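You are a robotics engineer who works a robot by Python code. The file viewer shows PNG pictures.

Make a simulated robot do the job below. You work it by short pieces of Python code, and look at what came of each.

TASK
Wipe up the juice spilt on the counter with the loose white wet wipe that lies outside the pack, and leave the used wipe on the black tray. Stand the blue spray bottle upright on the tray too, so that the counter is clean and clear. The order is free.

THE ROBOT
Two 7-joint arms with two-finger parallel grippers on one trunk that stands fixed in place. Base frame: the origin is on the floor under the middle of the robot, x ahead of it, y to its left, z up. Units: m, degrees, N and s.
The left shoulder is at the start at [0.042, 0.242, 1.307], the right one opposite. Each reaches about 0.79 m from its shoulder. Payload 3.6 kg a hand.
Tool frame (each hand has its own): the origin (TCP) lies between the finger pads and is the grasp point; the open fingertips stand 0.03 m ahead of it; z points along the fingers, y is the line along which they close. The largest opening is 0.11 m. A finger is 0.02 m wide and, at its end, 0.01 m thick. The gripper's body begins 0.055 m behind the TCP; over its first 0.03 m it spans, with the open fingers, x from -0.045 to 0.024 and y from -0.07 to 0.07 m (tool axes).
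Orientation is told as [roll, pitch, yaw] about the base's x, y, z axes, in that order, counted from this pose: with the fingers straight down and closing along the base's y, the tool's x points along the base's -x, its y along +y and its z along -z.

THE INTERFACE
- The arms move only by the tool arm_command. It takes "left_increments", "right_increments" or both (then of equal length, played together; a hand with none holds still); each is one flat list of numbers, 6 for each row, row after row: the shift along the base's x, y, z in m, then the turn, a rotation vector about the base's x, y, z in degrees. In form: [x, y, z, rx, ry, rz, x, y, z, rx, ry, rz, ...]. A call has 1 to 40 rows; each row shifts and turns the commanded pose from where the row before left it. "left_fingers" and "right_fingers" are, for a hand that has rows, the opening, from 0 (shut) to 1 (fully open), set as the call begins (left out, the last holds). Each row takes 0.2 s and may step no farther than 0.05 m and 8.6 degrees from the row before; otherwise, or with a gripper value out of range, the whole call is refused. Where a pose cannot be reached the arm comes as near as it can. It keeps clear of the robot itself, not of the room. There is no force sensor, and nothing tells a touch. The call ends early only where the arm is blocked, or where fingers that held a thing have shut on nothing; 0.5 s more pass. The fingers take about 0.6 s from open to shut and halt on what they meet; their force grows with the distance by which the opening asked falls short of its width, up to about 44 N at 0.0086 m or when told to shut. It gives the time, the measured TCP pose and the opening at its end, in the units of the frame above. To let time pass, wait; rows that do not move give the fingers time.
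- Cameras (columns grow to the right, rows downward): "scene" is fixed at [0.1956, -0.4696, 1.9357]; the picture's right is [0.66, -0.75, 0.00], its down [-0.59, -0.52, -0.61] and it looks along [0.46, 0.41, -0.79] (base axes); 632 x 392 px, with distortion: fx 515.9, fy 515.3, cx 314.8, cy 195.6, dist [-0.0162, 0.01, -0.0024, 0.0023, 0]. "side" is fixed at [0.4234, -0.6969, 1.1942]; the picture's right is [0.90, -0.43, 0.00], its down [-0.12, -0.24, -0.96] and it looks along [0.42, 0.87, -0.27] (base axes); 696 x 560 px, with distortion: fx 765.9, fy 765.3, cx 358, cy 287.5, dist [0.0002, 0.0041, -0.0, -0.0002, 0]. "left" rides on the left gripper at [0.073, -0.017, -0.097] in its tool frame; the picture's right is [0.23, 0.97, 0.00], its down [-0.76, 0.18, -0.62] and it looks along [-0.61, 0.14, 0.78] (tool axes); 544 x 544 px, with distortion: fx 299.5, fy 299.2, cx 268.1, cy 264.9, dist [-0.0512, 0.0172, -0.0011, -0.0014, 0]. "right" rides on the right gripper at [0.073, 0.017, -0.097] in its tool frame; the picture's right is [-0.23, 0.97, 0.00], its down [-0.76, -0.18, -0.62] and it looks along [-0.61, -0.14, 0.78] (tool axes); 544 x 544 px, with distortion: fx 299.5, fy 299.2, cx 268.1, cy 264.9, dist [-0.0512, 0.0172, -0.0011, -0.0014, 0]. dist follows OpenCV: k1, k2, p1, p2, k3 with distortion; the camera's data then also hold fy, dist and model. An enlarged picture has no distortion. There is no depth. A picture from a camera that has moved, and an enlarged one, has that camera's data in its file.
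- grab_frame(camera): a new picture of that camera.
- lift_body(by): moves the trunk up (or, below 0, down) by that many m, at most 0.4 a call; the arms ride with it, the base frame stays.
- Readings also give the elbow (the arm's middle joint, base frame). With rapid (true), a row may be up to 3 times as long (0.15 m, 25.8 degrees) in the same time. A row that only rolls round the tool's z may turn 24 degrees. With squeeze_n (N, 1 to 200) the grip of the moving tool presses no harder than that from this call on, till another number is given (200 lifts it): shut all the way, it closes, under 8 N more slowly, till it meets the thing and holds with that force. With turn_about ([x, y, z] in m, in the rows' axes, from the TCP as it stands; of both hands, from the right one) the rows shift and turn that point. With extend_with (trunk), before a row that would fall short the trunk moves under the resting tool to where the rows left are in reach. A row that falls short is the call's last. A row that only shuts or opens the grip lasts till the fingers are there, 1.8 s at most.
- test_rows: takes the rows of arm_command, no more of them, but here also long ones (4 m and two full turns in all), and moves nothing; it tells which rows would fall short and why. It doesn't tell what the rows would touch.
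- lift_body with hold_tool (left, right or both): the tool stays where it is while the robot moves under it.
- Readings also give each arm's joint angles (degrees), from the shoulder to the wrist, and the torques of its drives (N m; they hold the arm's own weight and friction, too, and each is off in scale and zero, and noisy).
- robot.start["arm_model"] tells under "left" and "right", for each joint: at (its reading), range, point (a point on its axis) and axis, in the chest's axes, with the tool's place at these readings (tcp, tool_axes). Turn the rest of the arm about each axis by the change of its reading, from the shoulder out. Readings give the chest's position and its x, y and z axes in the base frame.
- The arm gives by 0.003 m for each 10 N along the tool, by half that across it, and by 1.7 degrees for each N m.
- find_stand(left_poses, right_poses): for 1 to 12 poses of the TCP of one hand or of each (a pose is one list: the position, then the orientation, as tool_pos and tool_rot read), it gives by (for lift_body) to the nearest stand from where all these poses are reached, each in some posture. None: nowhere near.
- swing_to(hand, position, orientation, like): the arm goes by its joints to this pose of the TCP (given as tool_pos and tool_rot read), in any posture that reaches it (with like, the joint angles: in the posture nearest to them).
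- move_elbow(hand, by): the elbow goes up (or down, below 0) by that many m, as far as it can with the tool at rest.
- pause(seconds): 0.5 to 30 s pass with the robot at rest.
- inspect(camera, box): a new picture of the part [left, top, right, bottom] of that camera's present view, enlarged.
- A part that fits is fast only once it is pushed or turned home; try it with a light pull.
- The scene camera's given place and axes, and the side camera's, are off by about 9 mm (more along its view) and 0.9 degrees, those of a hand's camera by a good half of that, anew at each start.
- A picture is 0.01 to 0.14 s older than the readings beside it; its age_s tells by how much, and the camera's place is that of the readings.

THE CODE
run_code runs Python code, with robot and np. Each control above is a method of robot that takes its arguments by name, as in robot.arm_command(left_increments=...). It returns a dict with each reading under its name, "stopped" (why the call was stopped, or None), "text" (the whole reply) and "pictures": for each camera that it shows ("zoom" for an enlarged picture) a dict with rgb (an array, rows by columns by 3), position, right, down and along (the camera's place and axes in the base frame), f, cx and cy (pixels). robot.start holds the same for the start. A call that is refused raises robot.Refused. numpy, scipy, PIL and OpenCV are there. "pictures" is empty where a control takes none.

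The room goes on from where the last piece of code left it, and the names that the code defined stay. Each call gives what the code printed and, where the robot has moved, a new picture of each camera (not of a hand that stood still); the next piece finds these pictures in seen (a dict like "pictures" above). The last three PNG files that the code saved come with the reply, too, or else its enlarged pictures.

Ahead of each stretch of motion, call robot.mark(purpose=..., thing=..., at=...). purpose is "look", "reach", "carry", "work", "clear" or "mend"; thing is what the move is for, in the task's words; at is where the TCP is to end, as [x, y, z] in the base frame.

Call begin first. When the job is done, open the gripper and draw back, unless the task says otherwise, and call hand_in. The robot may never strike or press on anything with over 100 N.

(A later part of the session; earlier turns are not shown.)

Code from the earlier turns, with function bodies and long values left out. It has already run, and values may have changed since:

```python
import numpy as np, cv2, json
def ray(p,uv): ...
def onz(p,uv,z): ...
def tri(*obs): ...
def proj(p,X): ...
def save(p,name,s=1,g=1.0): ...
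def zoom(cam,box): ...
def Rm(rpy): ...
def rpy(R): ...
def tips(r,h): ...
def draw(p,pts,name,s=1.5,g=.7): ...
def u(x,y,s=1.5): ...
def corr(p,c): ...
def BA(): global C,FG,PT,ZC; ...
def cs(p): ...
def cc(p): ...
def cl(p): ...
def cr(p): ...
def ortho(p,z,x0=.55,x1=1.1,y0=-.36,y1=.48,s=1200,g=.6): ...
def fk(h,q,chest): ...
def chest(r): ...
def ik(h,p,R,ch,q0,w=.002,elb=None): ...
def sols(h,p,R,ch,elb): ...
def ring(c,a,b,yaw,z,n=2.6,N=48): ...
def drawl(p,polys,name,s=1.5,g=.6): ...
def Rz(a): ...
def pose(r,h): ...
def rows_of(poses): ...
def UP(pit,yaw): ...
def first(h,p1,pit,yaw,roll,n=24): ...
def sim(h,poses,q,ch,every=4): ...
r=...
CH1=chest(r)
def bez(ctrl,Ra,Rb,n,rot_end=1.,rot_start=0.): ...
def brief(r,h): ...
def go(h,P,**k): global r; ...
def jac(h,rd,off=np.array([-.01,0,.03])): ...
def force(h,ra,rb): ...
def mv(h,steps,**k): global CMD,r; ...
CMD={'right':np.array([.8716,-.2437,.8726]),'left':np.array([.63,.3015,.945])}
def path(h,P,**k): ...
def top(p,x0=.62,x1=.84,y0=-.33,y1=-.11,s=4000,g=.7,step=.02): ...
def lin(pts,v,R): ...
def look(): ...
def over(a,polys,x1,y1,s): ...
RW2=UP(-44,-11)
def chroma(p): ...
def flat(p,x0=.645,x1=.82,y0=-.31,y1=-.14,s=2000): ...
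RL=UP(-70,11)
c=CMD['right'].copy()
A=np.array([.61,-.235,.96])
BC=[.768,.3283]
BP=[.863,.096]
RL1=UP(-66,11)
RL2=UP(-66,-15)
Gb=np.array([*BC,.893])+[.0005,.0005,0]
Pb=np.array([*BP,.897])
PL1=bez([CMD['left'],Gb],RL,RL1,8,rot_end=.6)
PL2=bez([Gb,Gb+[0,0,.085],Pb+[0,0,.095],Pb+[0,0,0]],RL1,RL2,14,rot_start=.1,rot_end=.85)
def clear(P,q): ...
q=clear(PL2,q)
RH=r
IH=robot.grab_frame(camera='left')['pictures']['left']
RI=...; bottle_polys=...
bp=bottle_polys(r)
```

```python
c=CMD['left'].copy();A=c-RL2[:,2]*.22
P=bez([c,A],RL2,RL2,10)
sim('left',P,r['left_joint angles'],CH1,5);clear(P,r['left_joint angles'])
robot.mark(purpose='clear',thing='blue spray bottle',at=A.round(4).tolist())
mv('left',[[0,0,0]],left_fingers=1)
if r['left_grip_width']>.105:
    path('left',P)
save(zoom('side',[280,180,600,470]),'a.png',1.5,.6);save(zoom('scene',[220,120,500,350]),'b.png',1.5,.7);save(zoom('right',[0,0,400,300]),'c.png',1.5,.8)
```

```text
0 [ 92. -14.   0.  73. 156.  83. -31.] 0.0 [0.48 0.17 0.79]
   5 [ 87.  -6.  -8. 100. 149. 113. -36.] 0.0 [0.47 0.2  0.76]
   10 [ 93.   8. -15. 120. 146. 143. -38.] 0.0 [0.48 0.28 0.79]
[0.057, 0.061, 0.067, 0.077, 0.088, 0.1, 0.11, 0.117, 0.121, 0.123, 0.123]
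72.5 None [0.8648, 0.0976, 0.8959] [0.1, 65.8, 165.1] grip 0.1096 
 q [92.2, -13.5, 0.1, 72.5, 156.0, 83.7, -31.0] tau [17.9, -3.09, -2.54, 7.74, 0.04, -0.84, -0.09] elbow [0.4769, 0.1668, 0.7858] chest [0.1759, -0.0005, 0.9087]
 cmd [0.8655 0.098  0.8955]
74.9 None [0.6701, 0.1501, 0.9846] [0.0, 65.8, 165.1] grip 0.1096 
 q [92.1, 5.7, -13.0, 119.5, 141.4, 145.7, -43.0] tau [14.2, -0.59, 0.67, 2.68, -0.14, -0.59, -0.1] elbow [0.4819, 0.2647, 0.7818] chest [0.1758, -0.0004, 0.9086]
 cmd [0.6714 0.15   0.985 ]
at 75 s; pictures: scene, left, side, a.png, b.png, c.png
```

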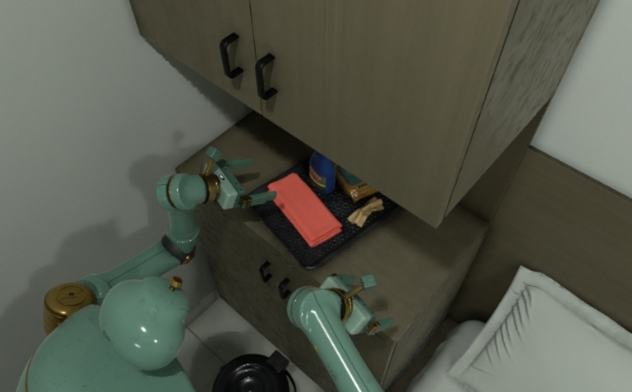

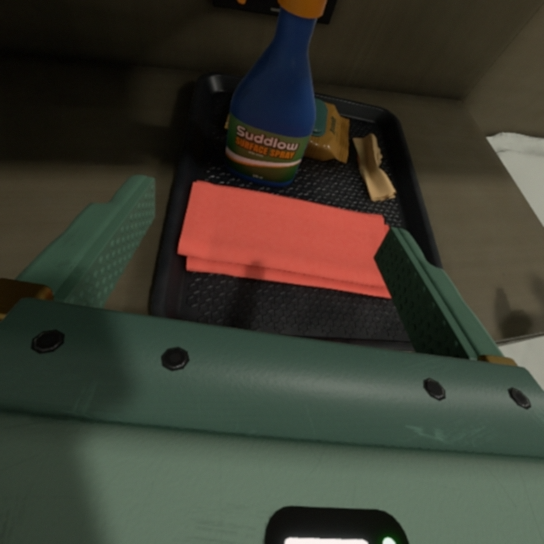

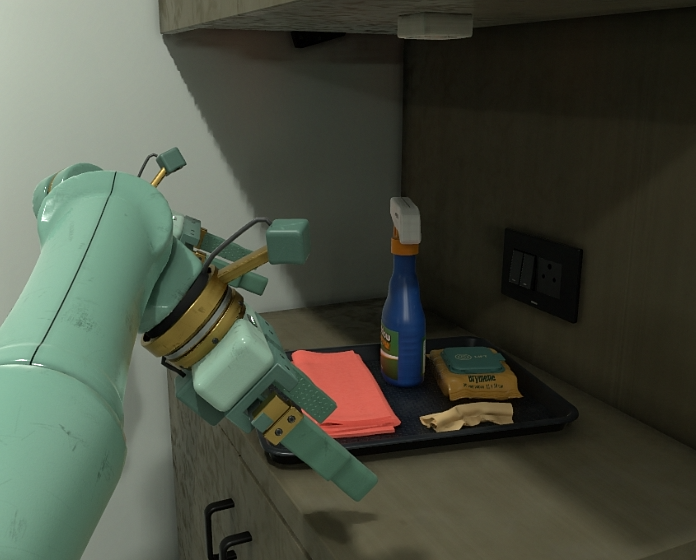

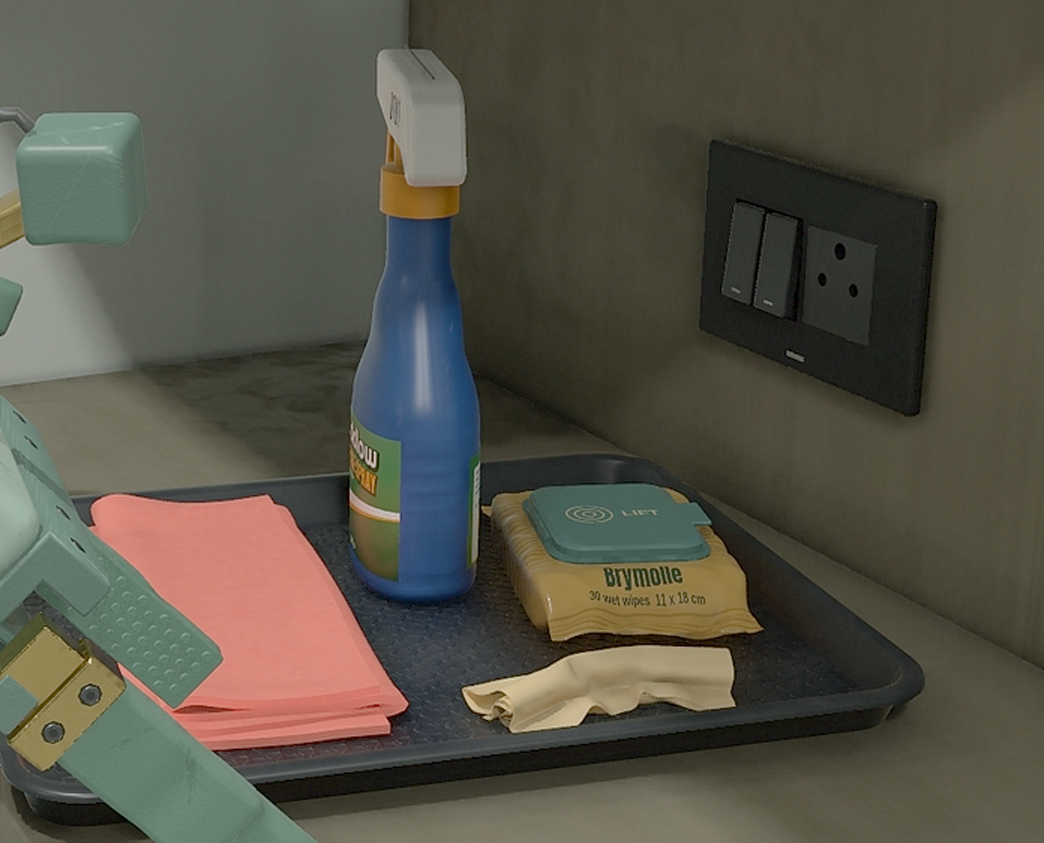

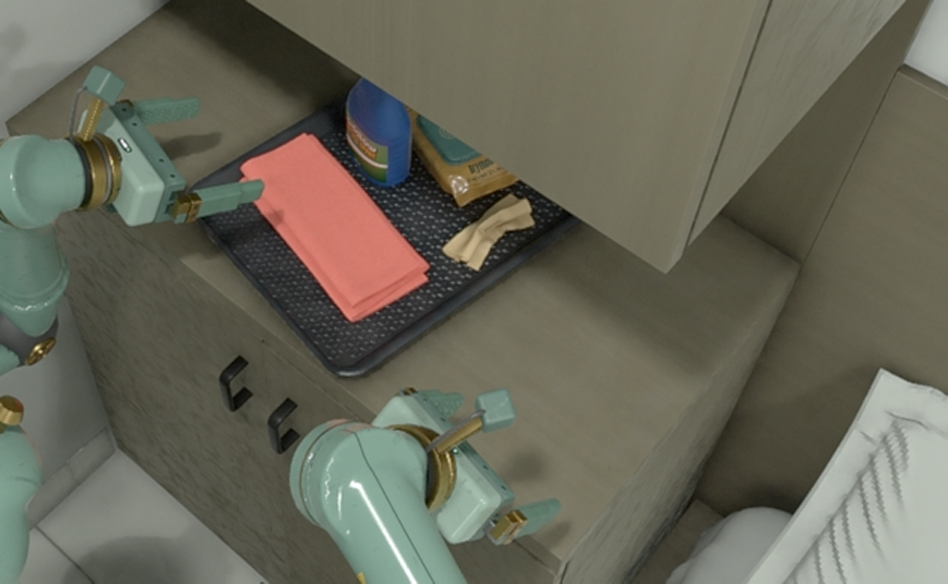

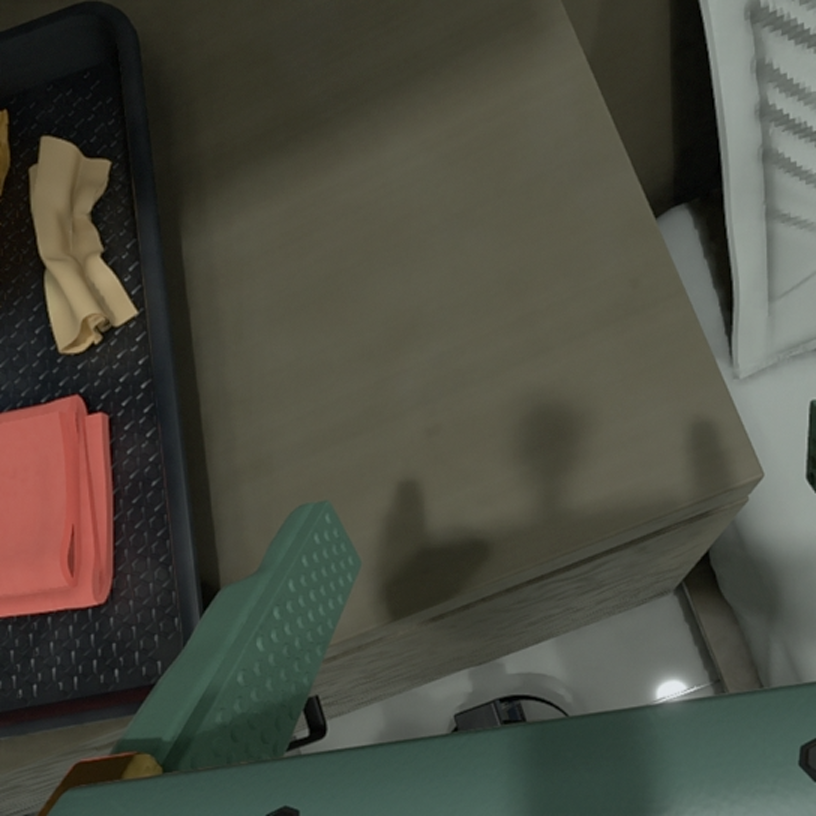

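Request:
hand_in()

```text
Handed in.
```

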